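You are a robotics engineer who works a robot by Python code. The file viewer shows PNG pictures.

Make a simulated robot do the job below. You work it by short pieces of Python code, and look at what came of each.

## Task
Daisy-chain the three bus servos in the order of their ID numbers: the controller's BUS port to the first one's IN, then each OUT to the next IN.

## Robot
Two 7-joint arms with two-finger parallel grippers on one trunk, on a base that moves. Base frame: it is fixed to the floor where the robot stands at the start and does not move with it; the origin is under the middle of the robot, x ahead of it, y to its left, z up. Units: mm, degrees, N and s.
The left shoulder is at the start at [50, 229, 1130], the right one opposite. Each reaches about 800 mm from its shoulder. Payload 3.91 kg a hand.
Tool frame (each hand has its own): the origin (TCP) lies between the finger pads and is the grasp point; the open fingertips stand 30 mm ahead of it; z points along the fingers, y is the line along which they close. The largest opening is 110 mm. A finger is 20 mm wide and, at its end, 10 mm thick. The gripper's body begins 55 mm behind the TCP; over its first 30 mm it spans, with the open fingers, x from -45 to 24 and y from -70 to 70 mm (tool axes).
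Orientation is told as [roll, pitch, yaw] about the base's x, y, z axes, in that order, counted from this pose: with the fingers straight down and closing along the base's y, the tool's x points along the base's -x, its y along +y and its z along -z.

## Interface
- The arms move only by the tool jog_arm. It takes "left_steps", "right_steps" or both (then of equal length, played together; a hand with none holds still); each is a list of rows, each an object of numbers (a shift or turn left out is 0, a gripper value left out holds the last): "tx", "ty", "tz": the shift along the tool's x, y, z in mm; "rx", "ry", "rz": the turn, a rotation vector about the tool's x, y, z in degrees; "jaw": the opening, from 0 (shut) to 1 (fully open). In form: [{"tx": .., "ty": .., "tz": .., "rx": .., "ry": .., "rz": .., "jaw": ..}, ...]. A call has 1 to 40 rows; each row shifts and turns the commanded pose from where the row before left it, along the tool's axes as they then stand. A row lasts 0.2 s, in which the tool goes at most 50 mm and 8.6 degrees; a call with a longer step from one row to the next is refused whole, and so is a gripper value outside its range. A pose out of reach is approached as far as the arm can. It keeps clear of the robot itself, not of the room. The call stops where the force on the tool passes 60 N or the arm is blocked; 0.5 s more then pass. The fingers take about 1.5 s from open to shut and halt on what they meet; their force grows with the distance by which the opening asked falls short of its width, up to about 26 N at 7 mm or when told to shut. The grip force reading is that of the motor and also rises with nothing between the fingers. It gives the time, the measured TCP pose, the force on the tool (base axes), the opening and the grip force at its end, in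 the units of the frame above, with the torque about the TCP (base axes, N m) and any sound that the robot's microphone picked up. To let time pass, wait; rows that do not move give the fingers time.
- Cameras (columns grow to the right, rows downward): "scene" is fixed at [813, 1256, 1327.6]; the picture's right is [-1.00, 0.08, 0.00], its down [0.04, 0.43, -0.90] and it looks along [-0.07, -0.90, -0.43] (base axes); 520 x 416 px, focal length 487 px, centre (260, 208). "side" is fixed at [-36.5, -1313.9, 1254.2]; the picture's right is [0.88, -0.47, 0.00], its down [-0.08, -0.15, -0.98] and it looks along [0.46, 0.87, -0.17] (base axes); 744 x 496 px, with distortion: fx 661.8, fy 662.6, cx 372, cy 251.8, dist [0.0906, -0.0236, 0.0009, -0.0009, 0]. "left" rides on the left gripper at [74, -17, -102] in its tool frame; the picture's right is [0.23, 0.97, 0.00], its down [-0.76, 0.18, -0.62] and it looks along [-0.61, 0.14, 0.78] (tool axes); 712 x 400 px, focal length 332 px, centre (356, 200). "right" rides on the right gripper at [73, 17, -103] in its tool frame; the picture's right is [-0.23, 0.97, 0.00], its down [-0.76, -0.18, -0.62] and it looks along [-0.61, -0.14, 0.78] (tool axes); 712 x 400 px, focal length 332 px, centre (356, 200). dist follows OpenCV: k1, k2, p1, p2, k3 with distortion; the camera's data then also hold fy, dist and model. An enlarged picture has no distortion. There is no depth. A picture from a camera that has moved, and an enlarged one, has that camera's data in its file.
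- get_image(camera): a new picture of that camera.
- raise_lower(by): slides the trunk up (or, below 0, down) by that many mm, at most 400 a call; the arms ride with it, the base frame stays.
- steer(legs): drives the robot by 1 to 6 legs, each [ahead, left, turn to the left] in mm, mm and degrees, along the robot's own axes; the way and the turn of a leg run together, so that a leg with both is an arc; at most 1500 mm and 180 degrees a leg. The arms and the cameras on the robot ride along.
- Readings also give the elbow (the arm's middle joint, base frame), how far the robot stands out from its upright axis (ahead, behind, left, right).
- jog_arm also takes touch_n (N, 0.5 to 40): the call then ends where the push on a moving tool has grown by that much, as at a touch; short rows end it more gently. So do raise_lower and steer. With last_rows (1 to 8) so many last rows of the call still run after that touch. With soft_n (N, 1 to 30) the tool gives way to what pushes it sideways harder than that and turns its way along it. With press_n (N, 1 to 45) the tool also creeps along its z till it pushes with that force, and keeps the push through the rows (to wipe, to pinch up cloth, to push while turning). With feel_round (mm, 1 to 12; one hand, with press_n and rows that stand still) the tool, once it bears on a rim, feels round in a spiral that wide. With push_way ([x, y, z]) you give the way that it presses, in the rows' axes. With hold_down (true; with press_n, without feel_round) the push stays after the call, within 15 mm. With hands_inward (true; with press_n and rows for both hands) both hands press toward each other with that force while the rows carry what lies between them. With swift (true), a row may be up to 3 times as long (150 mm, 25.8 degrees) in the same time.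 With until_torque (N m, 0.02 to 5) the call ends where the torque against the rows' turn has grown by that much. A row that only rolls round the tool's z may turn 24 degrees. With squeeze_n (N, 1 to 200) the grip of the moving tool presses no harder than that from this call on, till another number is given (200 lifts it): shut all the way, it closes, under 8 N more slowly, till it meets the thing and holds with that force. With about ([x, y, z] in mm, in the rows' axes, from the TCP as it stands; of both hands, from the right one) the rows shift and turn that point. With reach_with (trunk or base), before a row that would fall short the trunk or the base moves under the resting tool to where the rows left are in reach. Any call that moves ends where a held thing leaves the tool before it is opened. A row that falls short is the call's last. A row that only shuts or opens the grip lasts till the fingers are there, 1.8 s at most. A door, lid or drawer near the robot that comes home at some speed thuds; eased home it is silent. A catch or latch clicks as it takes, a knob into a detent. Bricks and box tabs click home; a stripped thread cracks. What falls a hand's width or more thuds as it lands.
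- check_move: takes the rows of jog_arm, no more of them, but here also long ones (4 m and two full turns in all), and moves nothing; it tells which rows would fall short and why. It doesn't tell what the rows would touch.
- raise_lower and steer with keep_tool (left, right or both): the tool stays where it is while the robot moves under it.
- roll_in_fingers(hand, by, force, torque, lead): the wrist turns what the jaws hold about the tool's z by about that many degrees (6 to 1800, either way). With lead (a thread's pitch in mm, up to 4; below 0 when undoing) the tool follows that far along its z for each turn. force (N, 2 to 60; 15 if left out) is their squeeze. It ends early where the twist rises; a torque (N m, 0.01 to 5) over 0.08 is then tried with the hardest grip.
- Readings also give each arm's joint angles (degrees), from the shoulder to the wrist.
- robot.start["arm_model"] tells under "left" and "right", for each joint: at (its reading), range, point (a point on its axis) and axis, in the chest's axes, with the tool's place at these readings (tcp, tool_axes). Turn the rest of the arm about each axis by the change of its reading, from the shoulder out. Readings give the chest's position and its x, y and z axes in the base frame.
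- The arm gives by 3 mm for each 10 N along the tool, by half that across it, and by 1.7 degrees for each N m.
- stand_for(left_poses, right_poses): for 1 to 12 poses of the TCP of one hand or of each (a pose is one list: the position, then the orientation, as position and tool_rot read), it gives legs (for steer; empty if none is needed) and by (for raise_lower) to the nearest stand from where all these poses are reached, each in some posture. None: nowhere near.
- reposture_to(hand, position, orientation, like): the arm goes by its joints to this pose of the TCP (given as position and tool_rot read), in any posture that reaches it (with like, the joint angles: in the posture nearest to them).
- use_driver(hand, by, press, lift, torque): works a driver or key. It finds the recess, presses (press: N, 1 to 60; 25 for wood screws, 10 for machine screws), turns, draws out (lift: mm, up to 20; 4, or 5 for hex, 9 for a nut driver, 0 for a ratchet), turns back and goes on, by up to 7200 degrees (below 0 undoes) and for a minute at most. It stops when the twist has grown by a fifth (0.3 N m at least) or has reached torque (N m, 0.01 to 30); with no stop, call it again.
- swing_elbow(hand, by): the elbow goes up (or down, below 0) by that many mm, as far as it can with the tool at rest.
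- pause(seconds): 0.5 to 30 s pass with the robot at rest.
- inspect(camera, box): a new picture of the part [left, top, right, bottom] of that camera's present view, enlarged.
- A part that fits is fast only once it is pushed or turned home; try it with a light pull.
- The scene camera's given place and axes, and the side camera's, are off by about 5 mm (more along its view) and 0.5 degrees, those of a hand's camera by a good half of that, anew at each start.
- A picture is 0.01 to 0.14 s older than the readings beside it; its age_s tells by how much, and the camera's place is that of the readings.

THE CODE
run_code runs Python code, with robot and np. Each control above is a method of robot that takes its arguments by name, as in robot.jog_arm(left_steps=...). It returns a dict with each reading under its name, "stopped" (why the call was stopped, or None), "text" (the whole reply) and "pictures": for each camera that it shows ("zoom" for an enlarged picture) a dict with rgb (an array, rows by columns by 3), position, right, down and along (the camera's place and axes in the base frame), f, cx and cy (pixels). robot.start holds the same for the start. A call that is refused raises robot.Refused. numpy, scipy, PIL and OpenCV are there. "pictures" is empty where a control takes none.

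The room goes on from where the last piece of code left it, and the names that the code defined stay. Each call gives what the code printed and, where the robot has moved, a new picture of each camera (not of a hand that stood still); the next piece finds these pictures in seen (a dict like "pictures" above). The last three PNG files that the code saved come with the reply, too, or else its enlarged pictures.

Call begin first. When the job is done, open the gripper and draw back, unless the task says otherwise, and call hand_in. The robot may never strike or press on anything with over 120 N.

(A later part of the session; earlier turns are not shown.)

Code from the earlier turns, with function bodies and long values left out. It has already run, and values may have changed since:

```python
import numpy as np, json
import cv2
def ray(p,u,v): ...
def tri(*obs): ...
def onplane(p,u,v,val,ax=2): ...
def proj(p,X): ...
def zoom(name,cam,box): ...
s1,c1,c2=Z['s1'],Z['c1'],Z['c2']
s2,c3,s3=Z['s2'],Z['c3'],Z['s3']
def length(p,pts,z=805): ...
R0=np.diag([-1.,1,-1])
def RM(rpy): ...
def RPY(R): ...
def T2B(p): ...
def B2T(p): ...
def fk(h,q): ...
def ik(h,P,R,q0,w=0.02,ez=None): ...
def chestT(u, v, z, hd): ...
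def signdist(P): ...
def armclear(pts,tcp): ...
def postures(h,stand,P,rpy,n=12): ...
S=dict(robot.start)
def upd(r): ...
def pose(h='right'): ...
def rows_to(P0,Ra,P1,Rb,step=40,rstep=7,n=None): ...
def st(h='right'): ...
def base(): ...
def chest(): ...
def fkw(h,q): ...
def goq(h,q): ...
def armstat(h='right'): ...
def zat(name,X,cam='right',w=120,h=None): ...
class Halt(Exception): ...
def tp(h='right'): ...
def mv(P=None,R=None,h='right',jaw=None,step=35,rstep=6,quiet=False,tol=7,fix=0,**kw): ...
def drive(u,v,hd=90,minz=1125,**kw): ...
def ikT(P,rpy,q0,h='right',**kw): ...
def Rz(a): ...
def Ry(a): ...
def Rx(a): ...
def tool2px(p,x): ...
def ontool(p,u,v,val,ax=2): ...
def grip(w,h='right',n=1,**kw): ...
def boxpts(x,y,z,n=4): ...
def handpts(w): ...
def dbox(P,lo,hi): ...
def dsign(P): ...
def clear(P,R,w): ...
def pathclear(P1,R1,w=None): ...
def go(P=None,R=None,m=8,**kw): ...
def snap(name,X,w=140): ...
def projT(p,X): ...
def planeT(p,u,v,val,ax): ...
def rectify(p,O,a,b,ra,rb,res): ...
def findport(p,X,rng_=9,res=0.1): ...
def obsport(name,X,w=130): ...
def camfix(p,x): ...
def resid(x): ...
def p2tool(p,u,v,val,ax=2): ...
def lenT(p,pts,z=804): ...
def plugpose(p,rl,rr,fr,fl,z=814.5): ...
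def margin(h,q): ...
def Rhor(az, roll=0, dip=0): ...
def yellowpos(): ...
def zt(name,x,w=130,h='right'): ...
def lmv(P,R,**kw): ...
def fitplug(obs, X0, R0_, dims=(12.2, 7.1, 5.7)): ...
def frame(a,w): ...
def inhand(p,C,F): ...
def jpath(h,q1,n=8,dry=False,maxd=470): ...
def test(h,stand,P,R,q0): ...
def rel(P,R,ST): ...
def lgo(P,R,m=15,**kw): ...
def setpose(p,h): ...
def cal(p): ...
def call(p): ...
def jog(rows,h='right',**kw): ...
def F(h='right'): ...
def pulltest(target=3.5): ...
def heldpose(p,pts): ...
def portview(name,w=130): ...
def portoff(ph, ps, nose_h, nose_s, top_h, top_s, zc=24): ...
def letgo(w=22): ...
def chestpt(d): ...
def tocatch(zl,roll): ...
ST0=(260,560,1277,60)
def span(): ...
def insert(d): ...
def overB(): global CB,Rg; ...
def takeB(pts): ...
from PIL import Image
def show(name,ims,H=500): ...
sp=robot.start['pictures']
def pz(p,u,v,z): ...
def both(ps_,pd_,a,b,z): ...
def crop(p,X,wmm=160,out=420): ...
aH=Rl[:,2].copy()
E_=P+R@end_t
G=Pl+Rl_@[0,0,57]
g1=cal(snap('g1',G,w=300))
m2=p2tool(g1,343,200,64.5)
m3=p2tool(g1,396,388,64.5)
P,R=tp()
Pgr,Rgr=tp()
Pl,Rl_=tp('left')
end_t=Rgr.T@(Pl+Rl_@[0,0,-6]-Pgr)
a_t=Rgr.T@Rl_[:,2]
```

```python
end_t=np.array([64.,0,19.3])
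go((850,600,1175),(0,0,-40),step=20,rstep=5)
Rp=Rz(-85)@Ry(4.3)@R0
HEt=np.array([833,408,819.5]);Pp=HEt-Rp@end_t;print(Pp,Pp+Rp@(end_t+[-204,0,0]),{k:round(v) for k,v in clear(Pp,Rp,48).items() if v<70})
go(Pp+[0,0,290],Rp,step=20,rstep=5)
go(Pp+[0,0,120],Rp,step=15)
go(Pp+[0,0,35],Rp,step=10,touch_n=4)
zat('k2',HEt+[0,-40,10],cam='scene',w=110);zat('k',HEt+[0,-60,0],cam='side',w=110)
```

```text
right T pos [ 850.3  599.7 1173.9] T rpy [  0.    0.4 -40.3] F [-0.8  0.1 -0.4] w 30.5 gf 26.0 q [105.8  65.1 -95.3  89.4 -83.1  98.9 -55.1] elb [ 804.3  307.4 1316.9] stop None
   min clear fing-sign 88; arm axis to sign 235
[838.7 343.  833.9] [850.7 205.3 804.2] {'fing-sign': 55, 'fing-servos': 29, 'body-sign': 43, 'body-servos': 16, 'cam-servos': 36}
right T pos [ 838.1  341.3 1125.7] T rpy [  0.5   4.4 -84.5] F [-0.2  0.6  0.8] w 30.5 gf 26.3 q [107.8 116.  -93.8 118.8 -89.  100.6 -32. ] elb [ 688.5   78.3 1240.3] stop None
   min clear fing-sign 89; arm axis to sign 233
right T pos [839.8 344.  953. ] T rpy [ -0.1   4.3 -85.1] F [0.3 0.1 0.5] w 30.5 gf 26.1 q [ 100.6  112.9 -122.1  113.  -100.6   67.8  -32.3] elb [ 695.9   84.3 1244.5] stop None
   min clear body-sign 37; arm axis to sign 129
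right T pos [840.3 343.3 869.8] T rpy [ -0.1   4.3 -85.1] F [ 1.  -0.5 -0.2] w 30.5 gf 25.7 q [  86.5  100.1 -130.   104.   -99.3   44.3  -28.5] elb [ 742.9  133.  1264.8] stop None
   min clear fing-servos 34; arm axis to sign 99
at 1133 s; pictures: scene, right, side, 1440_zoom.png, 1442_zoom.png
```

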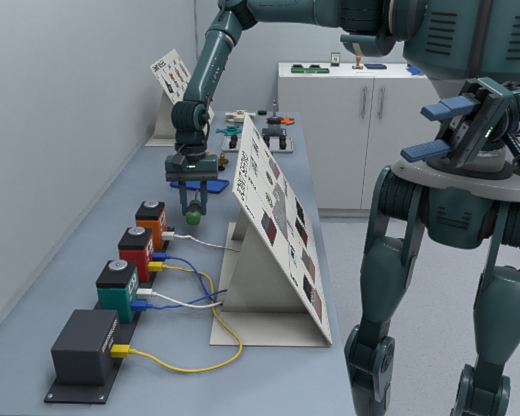

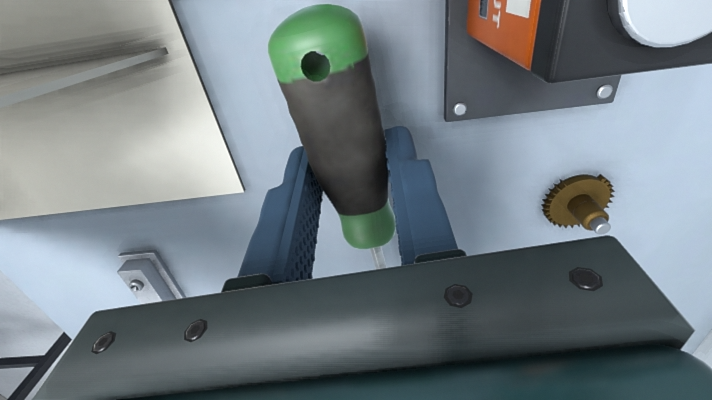

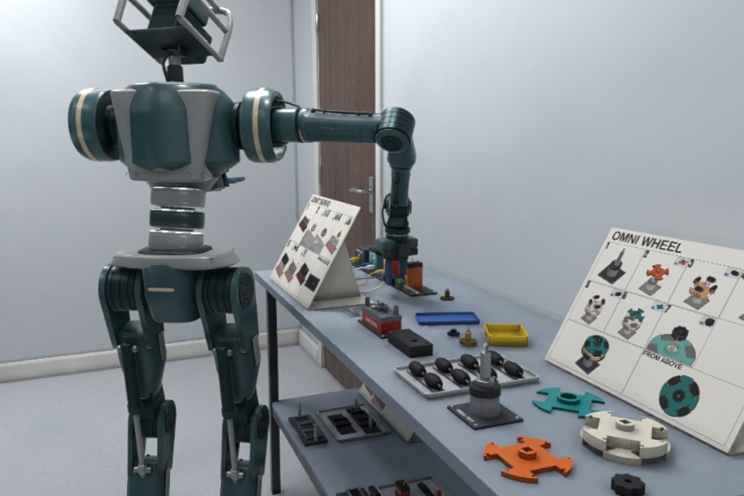

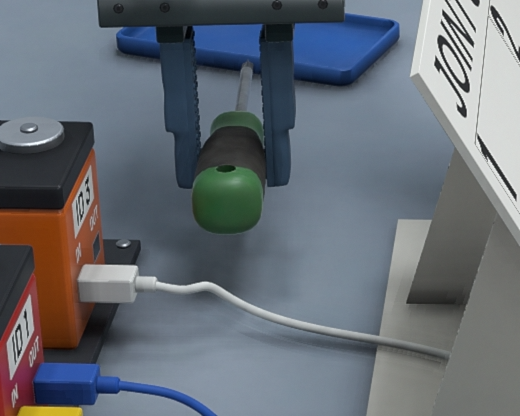

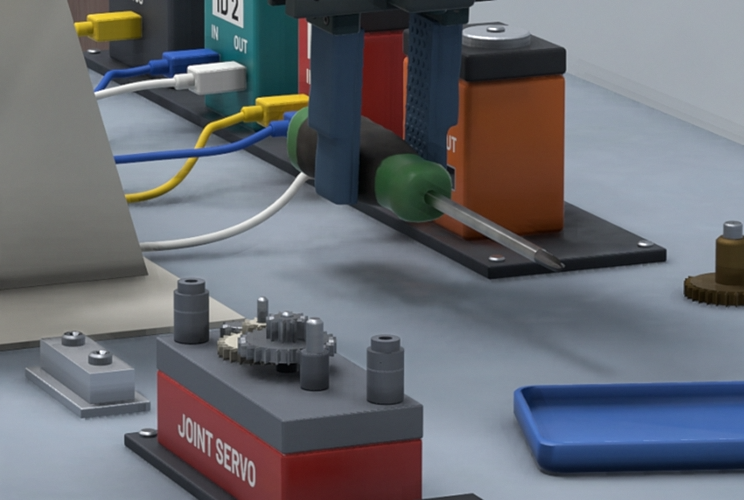

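```python
pr=dict(seen['right']);pr['P'],pr['R']=pose('right');pr=cal(pr)
print('ID3 top corner',pz(pr,549,83,888),'rail corner',pz(pr,446,121,805))
go(Pp+[-1,1,8],Rp,step=7,touch_n=3)
r=go(Pp+[-1,1,-4],Rp,step=2,touch_n=2.5,m=5)
zat('k2',HEt+[0,-40,0],cam='scene',w=110);zat('k',HEt+[0,-90,0],cam='side',w=110)
```

```text
ID3 top corner [898.7 381.4 888. ] rail corner [890.  340.4 805. ]
right T pos [838.1 341.9 841.9] T rpy [ -0.2   4.3 -85.1] F [-0.1 -0.1  0. ] w 30.5 gf 25.9 q [  81.8   94.3 -132.7  100.3  -98.4   36.4  -26.2] elb [ 758.9  155.5 1263.7] stop None
   min clear body-servos 16; arm axis to sign 93
right T pos [837.7 344.1 835.3] T rpy [ -0.1   4.2 -85.1] F [-0.1  0.6  0.9] w 30.5 gf 25.6 q [  80.9   92.6 -133.4   99.2  -98.1   34.6  -25.5] elb [ 763.   163.3 1263.4] stop stopped in row 6 (right hand): the force on the tool changed by as much as was asked; the commanded pose now lies on the row's line, as far along as the tool got
   min clear body-servos 15; arm axis to sign 93
at 1136 s; pictures: scene, right, side, 1449_zoom.png, 1451_zoom.png
```

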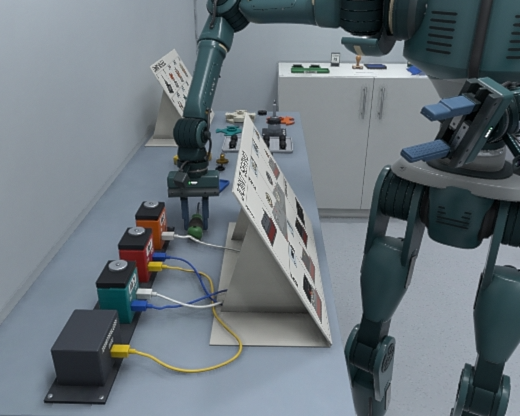

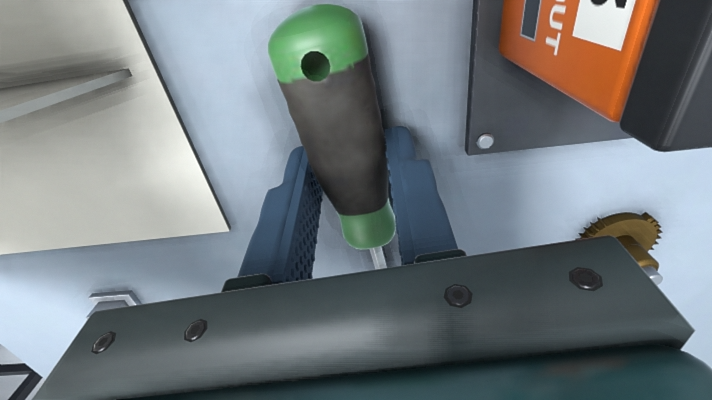

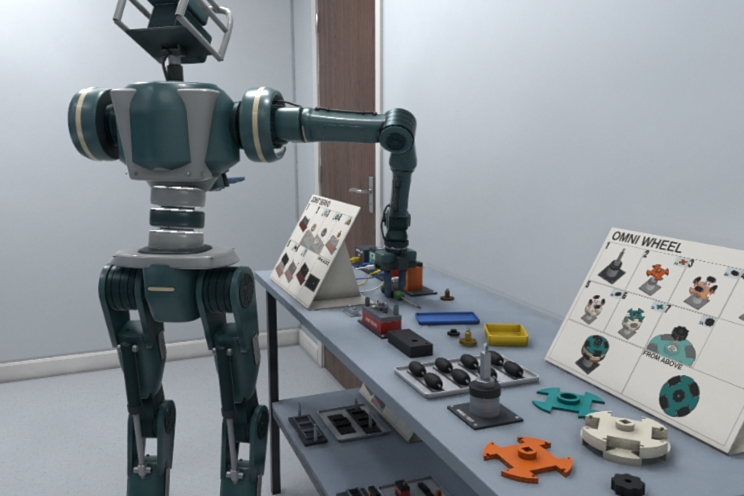

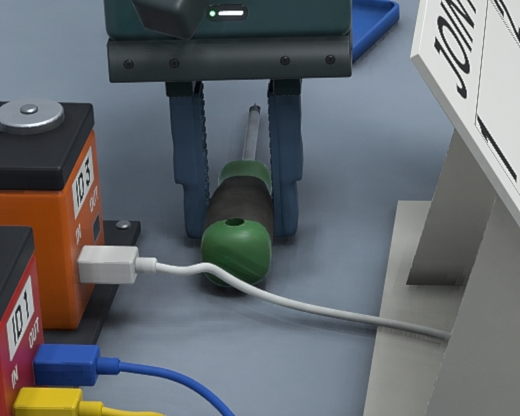

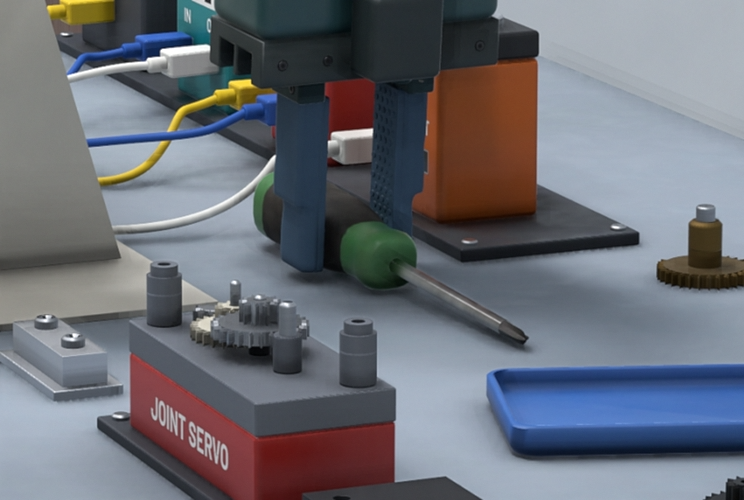

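```python
grip(37,n=8);grip(50,n=4)
P,R=tp();go(P+[0,-3,60],R,step=8,m=5)
go((850,335,1020),Rp,step=20)
go((850,340,1160),(0,0,-60),step=20)
upd(robot.pause(seconds=3))
k2=zat('k2',HEt+[0,-40,0],cam='scene',w=110);k1=zat('k',HEt+[0,-90,0],cam='side',w=110)
show('cmp',[crop(c1,(845,420,815)),crop(k2,(845,420,815)),crop(s2,(845,400,815)),crop(k1,(845,400,815))],H=420)
```

```text
right T pos [837.8 344.1 835.2] T rpy [ -0.1   4.2 -85.1] F [ 0.4 -0.9  1.1] w 36.7 gf 0.0 q [  80.9   92.6 -133.4   99.2  -98.1   34.6  -25.5] elb [ 763.   163.3 1263.4] stop None
right T pos [837.5 344.  835.2] T rpy [  0.4   4.2 -85. ] F [-0.2  0.5 -0.3] w 50.5 gf 0.0 q [  80.8   92.7 -133.4   99.6  -99.4   34.4  -24.3] elb [ 763.6  163.  1259.6] stop None
right T pos [837.9 341.1 895.7] T rpy [  0.4   4.2 -85. ] F [-1.   0.4  0.1] w 50.5 gf 0.0 q [  82.3  102.5 -123.4  107.2 -100.4   46.8  -27.6] elb [ 736.6  120.3 1279.6] stop None
   min clear body-servos 15; arm axis to sign 104
right T pos [ 849.6  336.6 1019. ] T rpy [ -0.1   4.2 -85.1] F [-0.3  0.5 -0.1] w 50.5 gf 0.1 q [  86.   114.7 -100.5  115.1  -92.    73.2  -34.7] elb [ 691.7   75.7 1280.7] stop None
   min clear fing-servos 31; arm axis to sign 180
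right T pos [ 851.2  339.1 1160.9] T rpy [ -0.4   0.2 -59.8] F [ 0.6 -0.2  0.3] w 50.5 gf 0.0 q [ 89.6 111.5 -74.4 114.2 -83.2 103.9 -56.6] elb [ 703.3   85.8 1279.9] stop None
   min clear body-sign 49; arm axis to sign 260
at 1148 s; pictures: scene, right, side, cmp.png
```

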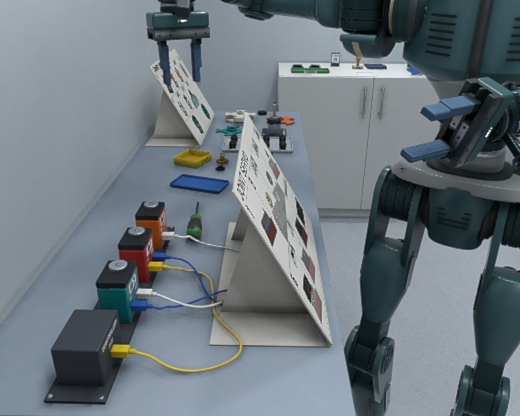

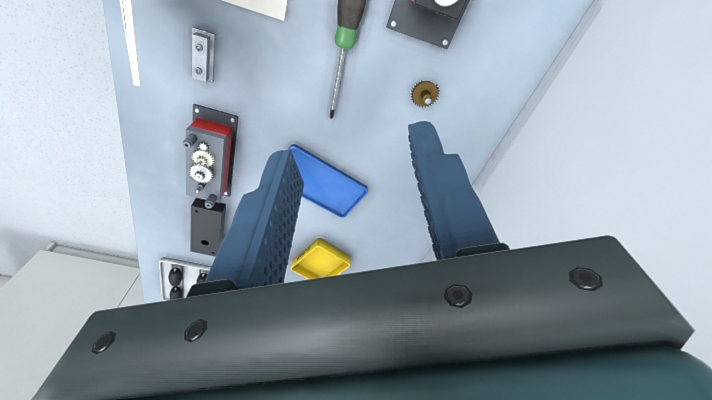

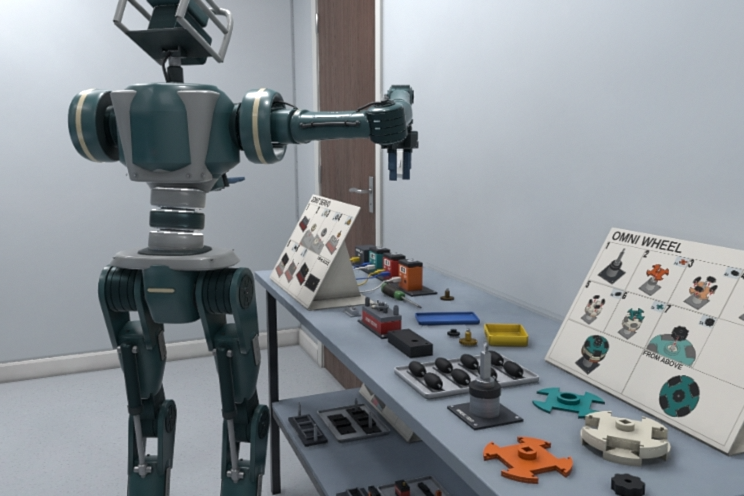

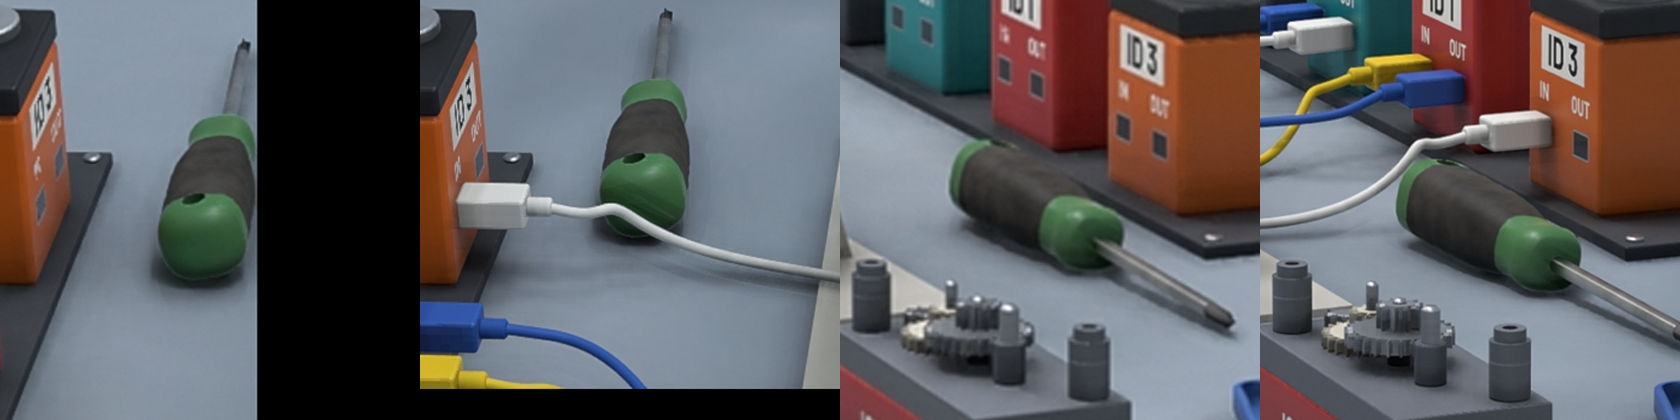

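```python
def uncrop(p,X,u,v,wmm=160,out=420):
    c=projT(p,X)[0];d=np.linalg.norm(B2T(np.array(p['position']))-np.array(X));s=p['f']/d*wmm
    return (u-out/2)*s/out+c[0],(v-out/2)*s/out+c[1]
Xa=(845,420,815);Xb=(845,400,815)
h0=pz(c1,*uncrop(c1,Xa,193,199),832);h1=pz(k2,*uncrop(k2,Xa,214,158),832);print('hole',h0,h1,h1-h0)
t0=pz(c1,*uncrop(c1,Xa,245,41),804);t1=pz(k2,*uncrop(k2,Xa,246,11),804);print('tip',t0,t1,t1-t0)
c0_=B2T(tri((c1,*uncrop(c1,Xa,193,199)),(s2,*uncrop(s2,Xb,165,143)))[0]);c1_=B2T(tri((k2,*uncrop(k2,Xa,214,158)),(k1,*uncrop(k1,Xb,188,163)))[0]);print(c0_,c1_,np.linalg.norm(c1_-c0_))
now={k:robot.get_image(camera=k)['pictures'][k] for k in ('scene','side')}
show('cs',[sp['scene']['rgb'][40:416,20:360],now['scene']['rgb'][40:416,20:360]],H=800)
Image.fromarray(np.vstack([cv2.resize(x['rgb'][180:496,240:744],None,fx=2,fy=2,interpolation=cv2.INTER_CUBIC) for x in (sp['side'],now['side'])])).save('cd.png')
```

```text
hole [846.8 442.4 832. ] [843.9 410.4 832. ] [ -2.9 -32.    0. ]
tip [856.1 250.6 804. ] [860. 220. 804.] [  3.8 -30.6   0. ]
[845.9 444.1 832.4] [842.5 412.1 831.9] 32.187507106315934
at 1148 s; pictures: cs.png, cd.png
```

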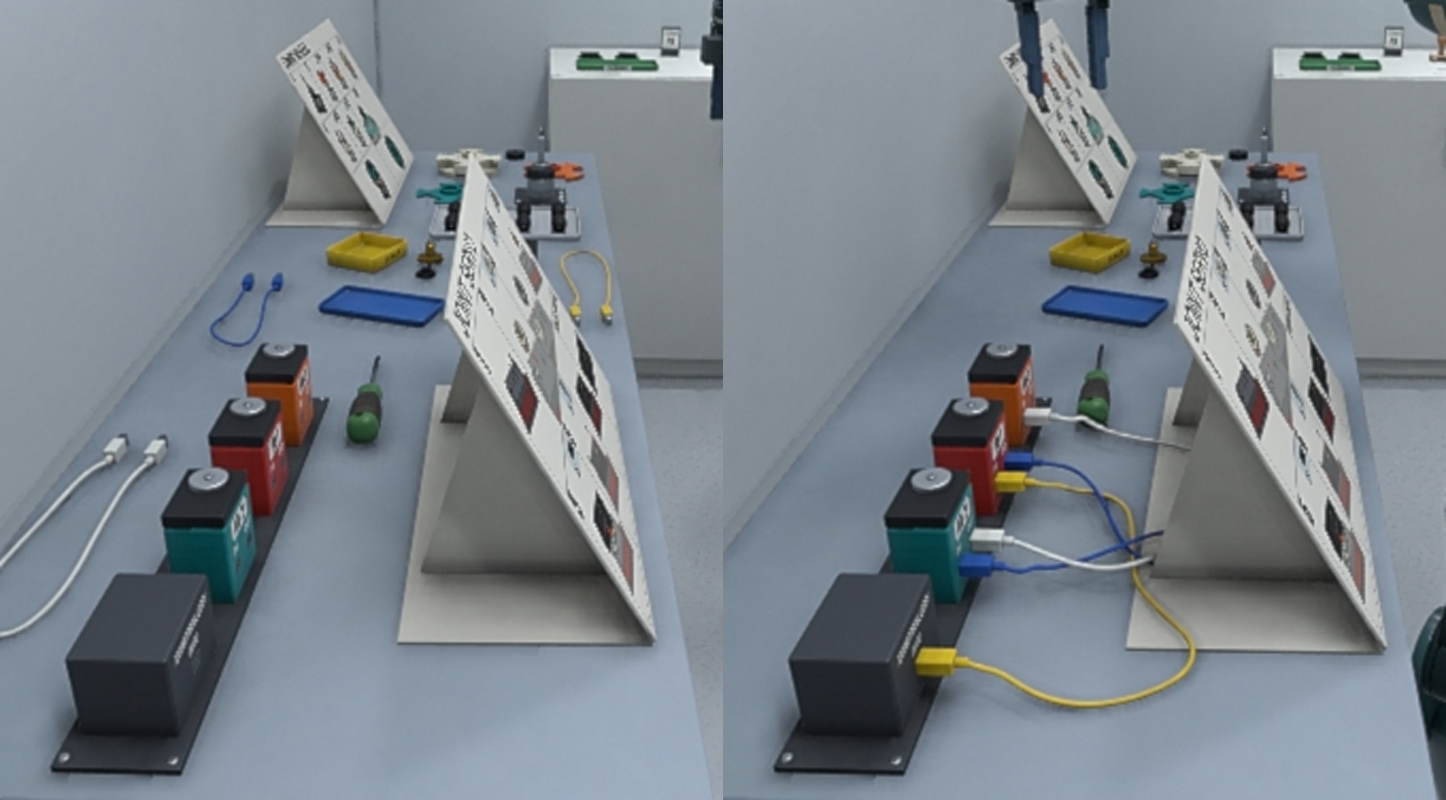

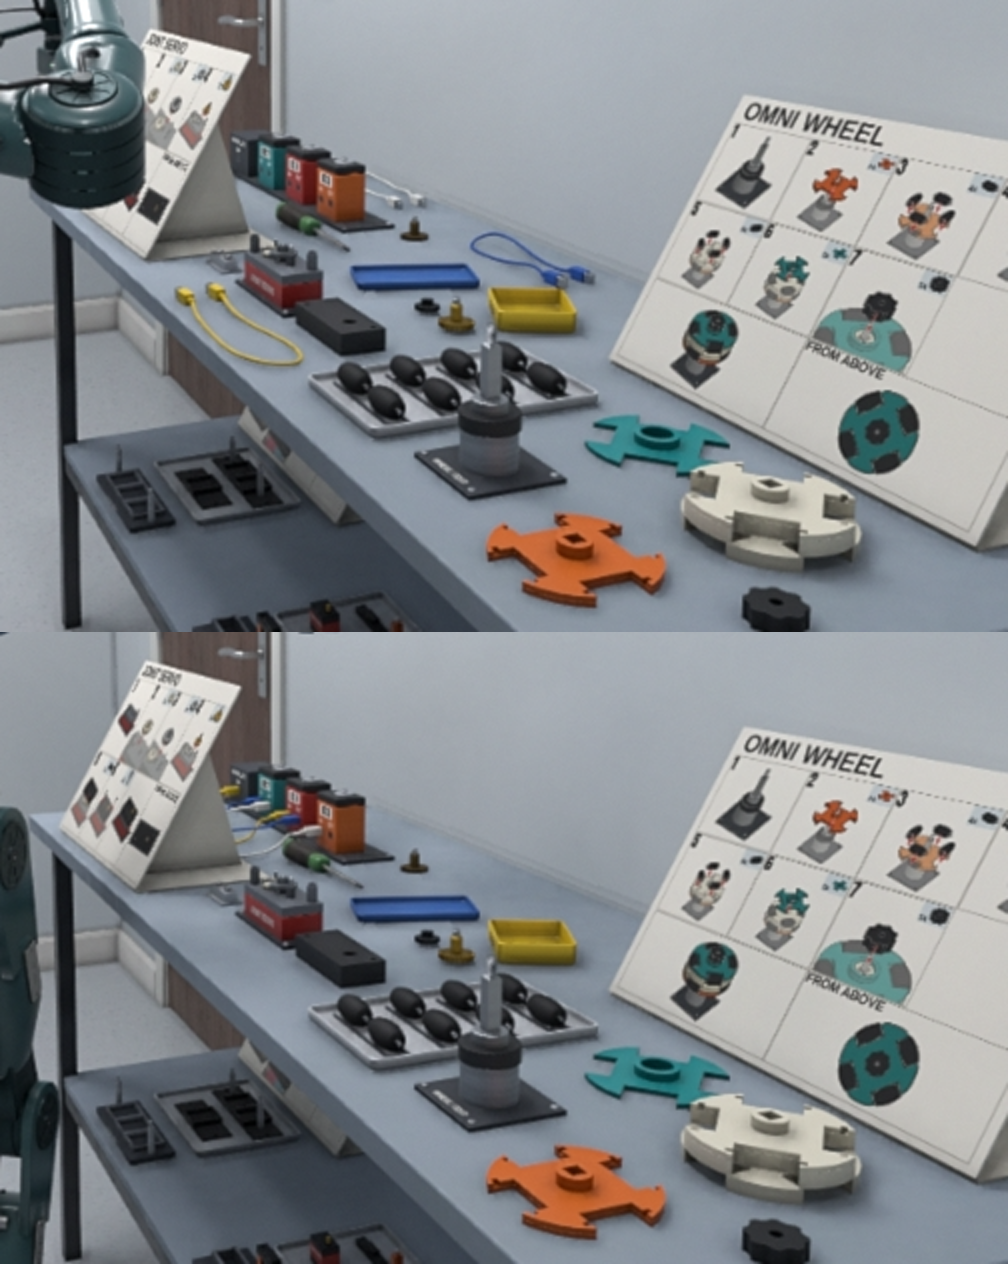

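```python
go((870,570,1150),Ry(12)@R0,step=20,rstep=5,jaw=1.0)
pa=zat('fa',(885,480,832),cam='right',w=230);pb=zat('fb',(885,715,832),cam='right',w=260)
pc=zat('fc',(885,600,835),cam='side',w=110);pd=zat('fd',(880,620,832),cam='scene',w=170)
Image.fromarray(np.vstack([np.hstack([pa['rgb'],pb['rgb']]),np.hstack([cv2.resize(pc['rgb'],(774,520)),cv2.resize(pd['rgb'],(650,520))])])).save('final.png')
def stretch(im): return np.clip((im.astype(float)-25)*4,0,255).astype(np.uint8)
show('tex',[stretch(crop(c1,(846,400,822),70)),stretch(crop(k2,(845,368,822),70)),stretch(crop(s2,(842,405,818),90)),stretch(crop(k1,(840,373,818),90))],H=420)
```

```text
right T pos [ 870.4  570.4 1149.9] T rpy [-0.1 11.8 -0.4] F [ 0.2 -0.7  0. ] w 109.9 gf 0.1 q [  86.5   68.1  -75.6   81.9  -81.3  104.2 -103.6] elb [ 806.4  298.8 1281.5] stop None
   min clear fing-sign 88; arm axis to sign 213
at 1151 s; pictures: scene, right, side, final.png, tex.png
```

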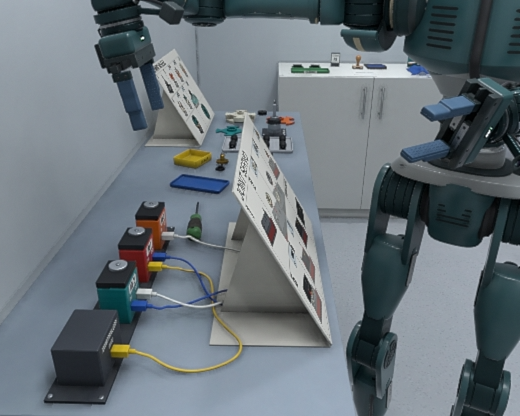

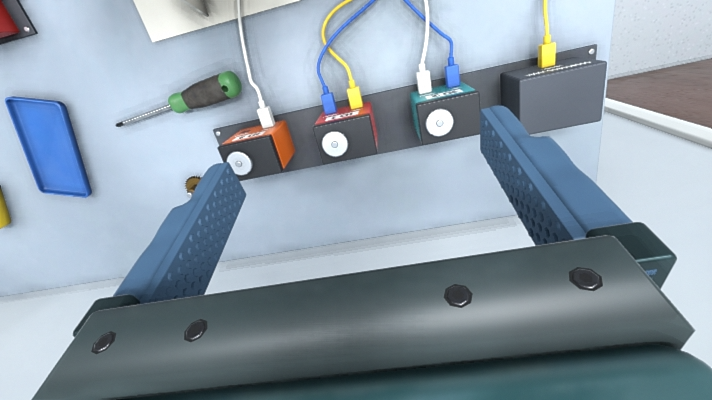

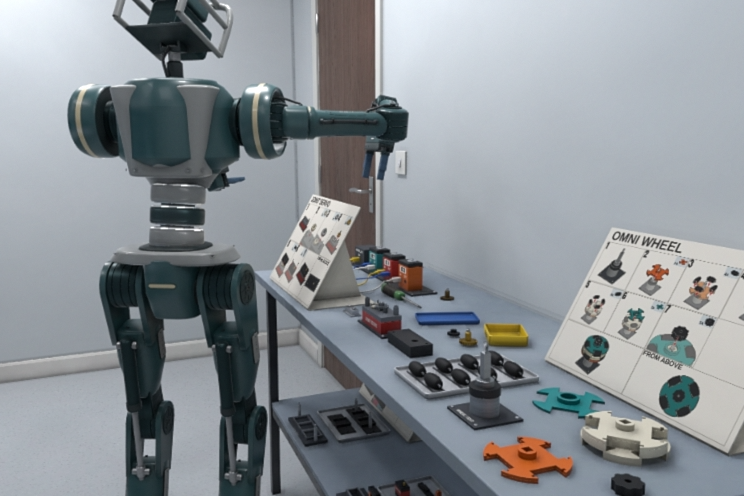

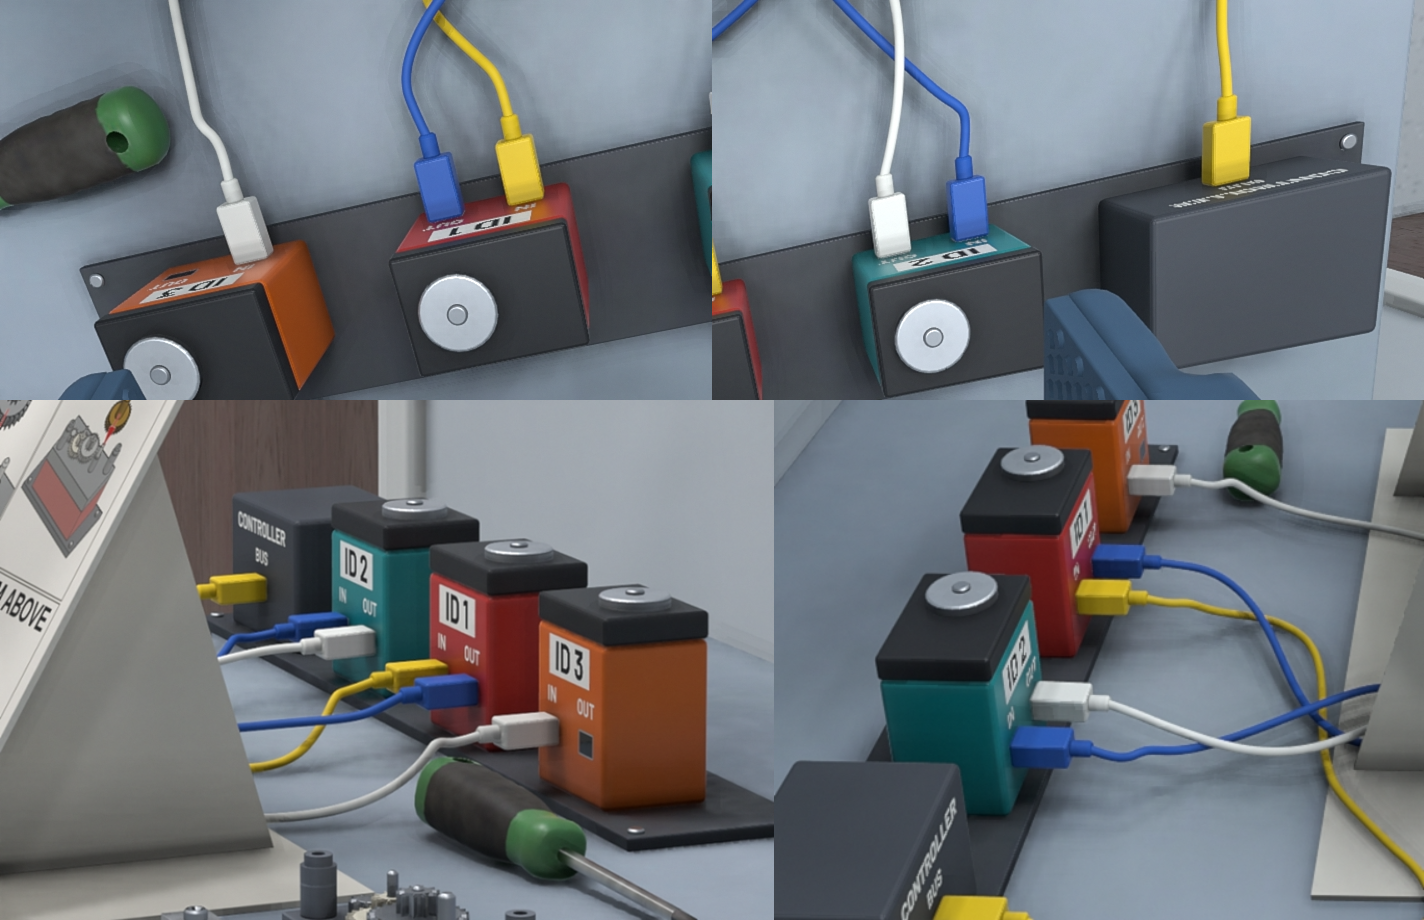

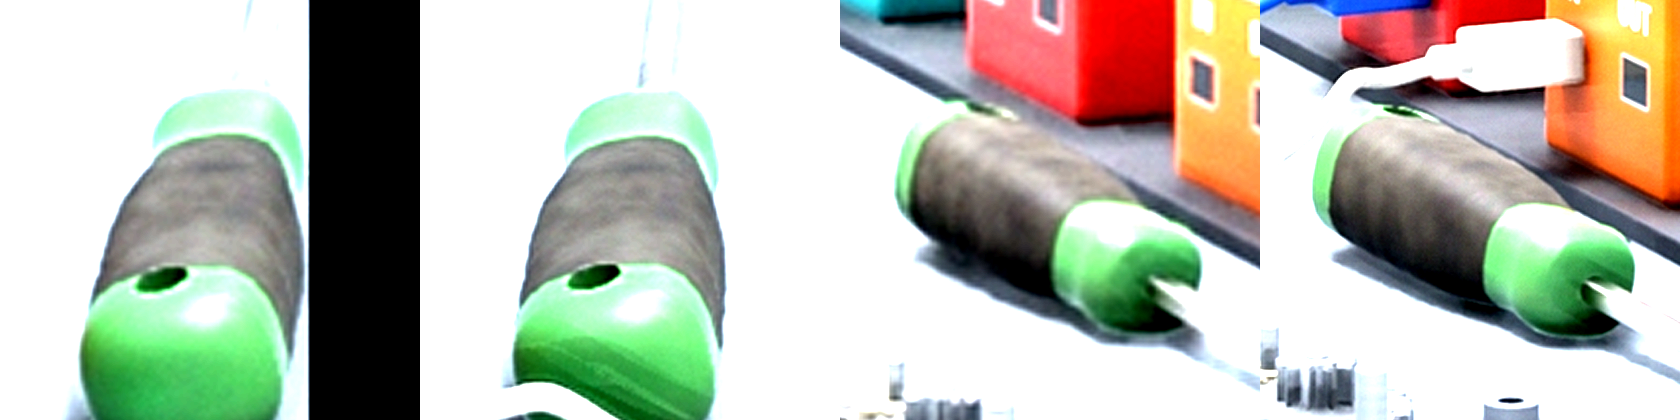

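```python
go((800,540,1215),(0,0,0),step=20)
grip(110,h='left')
drive(20,390,60)
upd(robot.pause(seconds=3));st('left')
zat('fd',(870,580,832),cam='scene',w=230);zat('fc',(885,600,835),cam='side',w=110)
```

```text
right T pos [ 800.4  540.5 1213.4] T rpy [ 0.2 -0.5  0.1] F [ 1.1 -0.7 -0.8] w 109.9 gf 0.1 q [ 93.6  74.2 -70.3 107.1 -82.4 111.6 -85.6] elb [ 797.7  260.8 1292.4] stop None
   min clear fing-sign 127; arm axis to sign 220
left T pos [ 469.5  723.7 1147.3] T rpy [ 90.3 -20.2 -55.1] F [ 1.6 -0.4 -0.9] w 110.1 gf 0.1 q [  91.8   19.2 -124.3  137.1  -22.3  -97.2   43.8] elb [ 172.5  848.1 1276.7] stop None
base T [ 17.9 387.7] hd 59.6 chest [  17.8  389.4 1277. ] travel [-497.0, 6.0] out [459.0, 295.0, 387.0, 587.0]
right T pos [ 546.   537.8 1212.9] T rpy [ 0.2 -0.4 -0.1] F [-0.2  0.2  0.1] w 109.9 gf 0.1 q [ 93.6  74.2 -70.3 107.  -82.4 111.6 -85.6] elb [ 546.9  258.1 1290.7] stop None
left T pos [ 216.   723.1 1148.7] T rpy [ 90.4 -20.1 -55.4] F [ 0.  -1.1  0.1] w 110.1 gf 0.0 q [  91.8   19.2 -124.3  137.1  -22.3  -97.2   43.8] elb [ -82.5  848.5 1275. ] stop None
at 1160 s; pictures: scene, right, left, side, 1486_zoom.png, 1488_zoom.png
```

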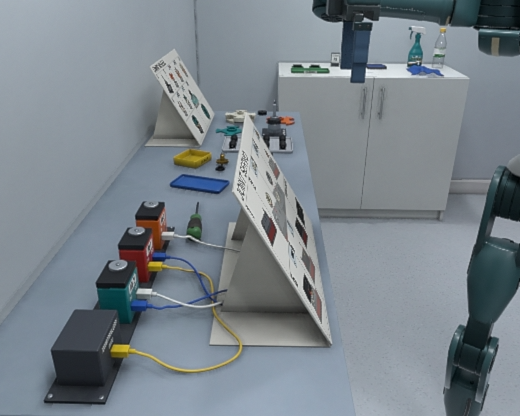

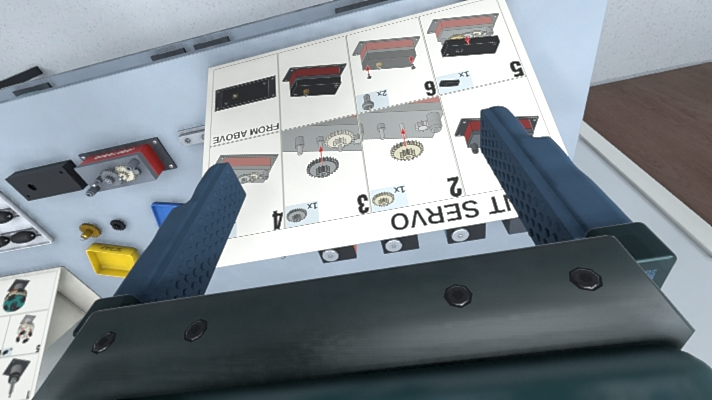

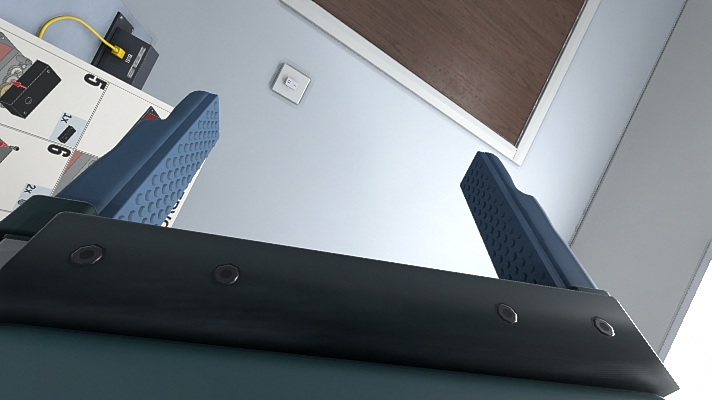

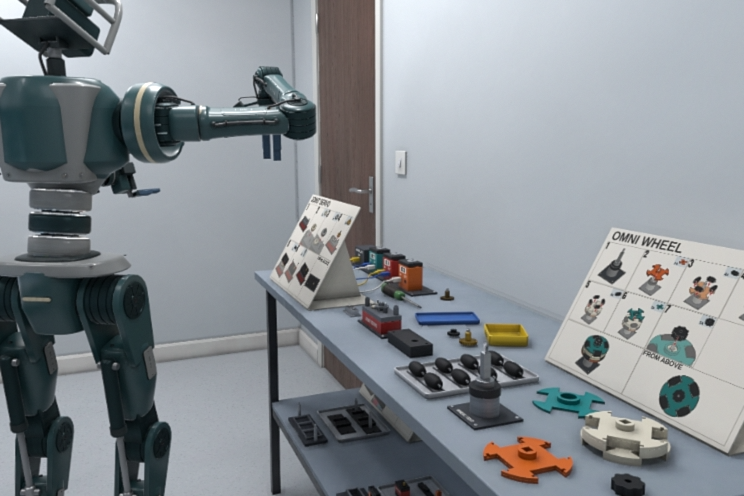

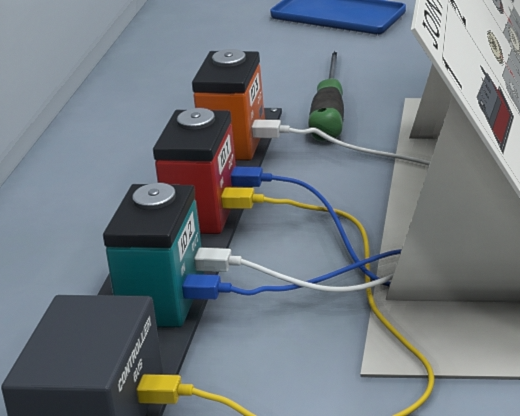

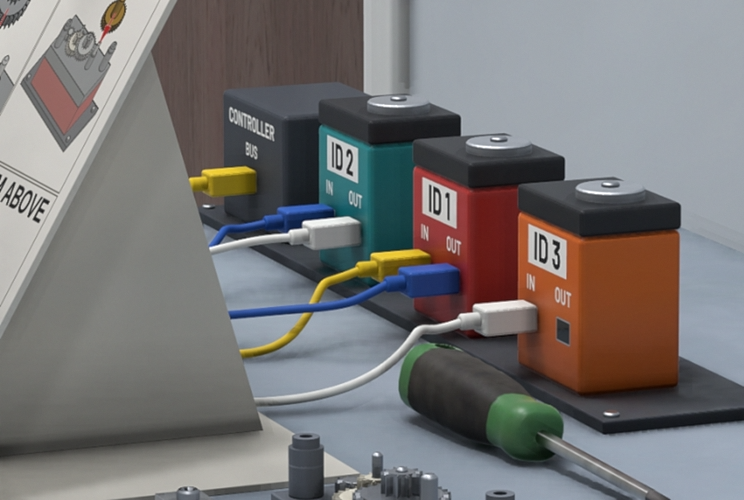

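Request:
hand_in()

```text
Handed in.
```

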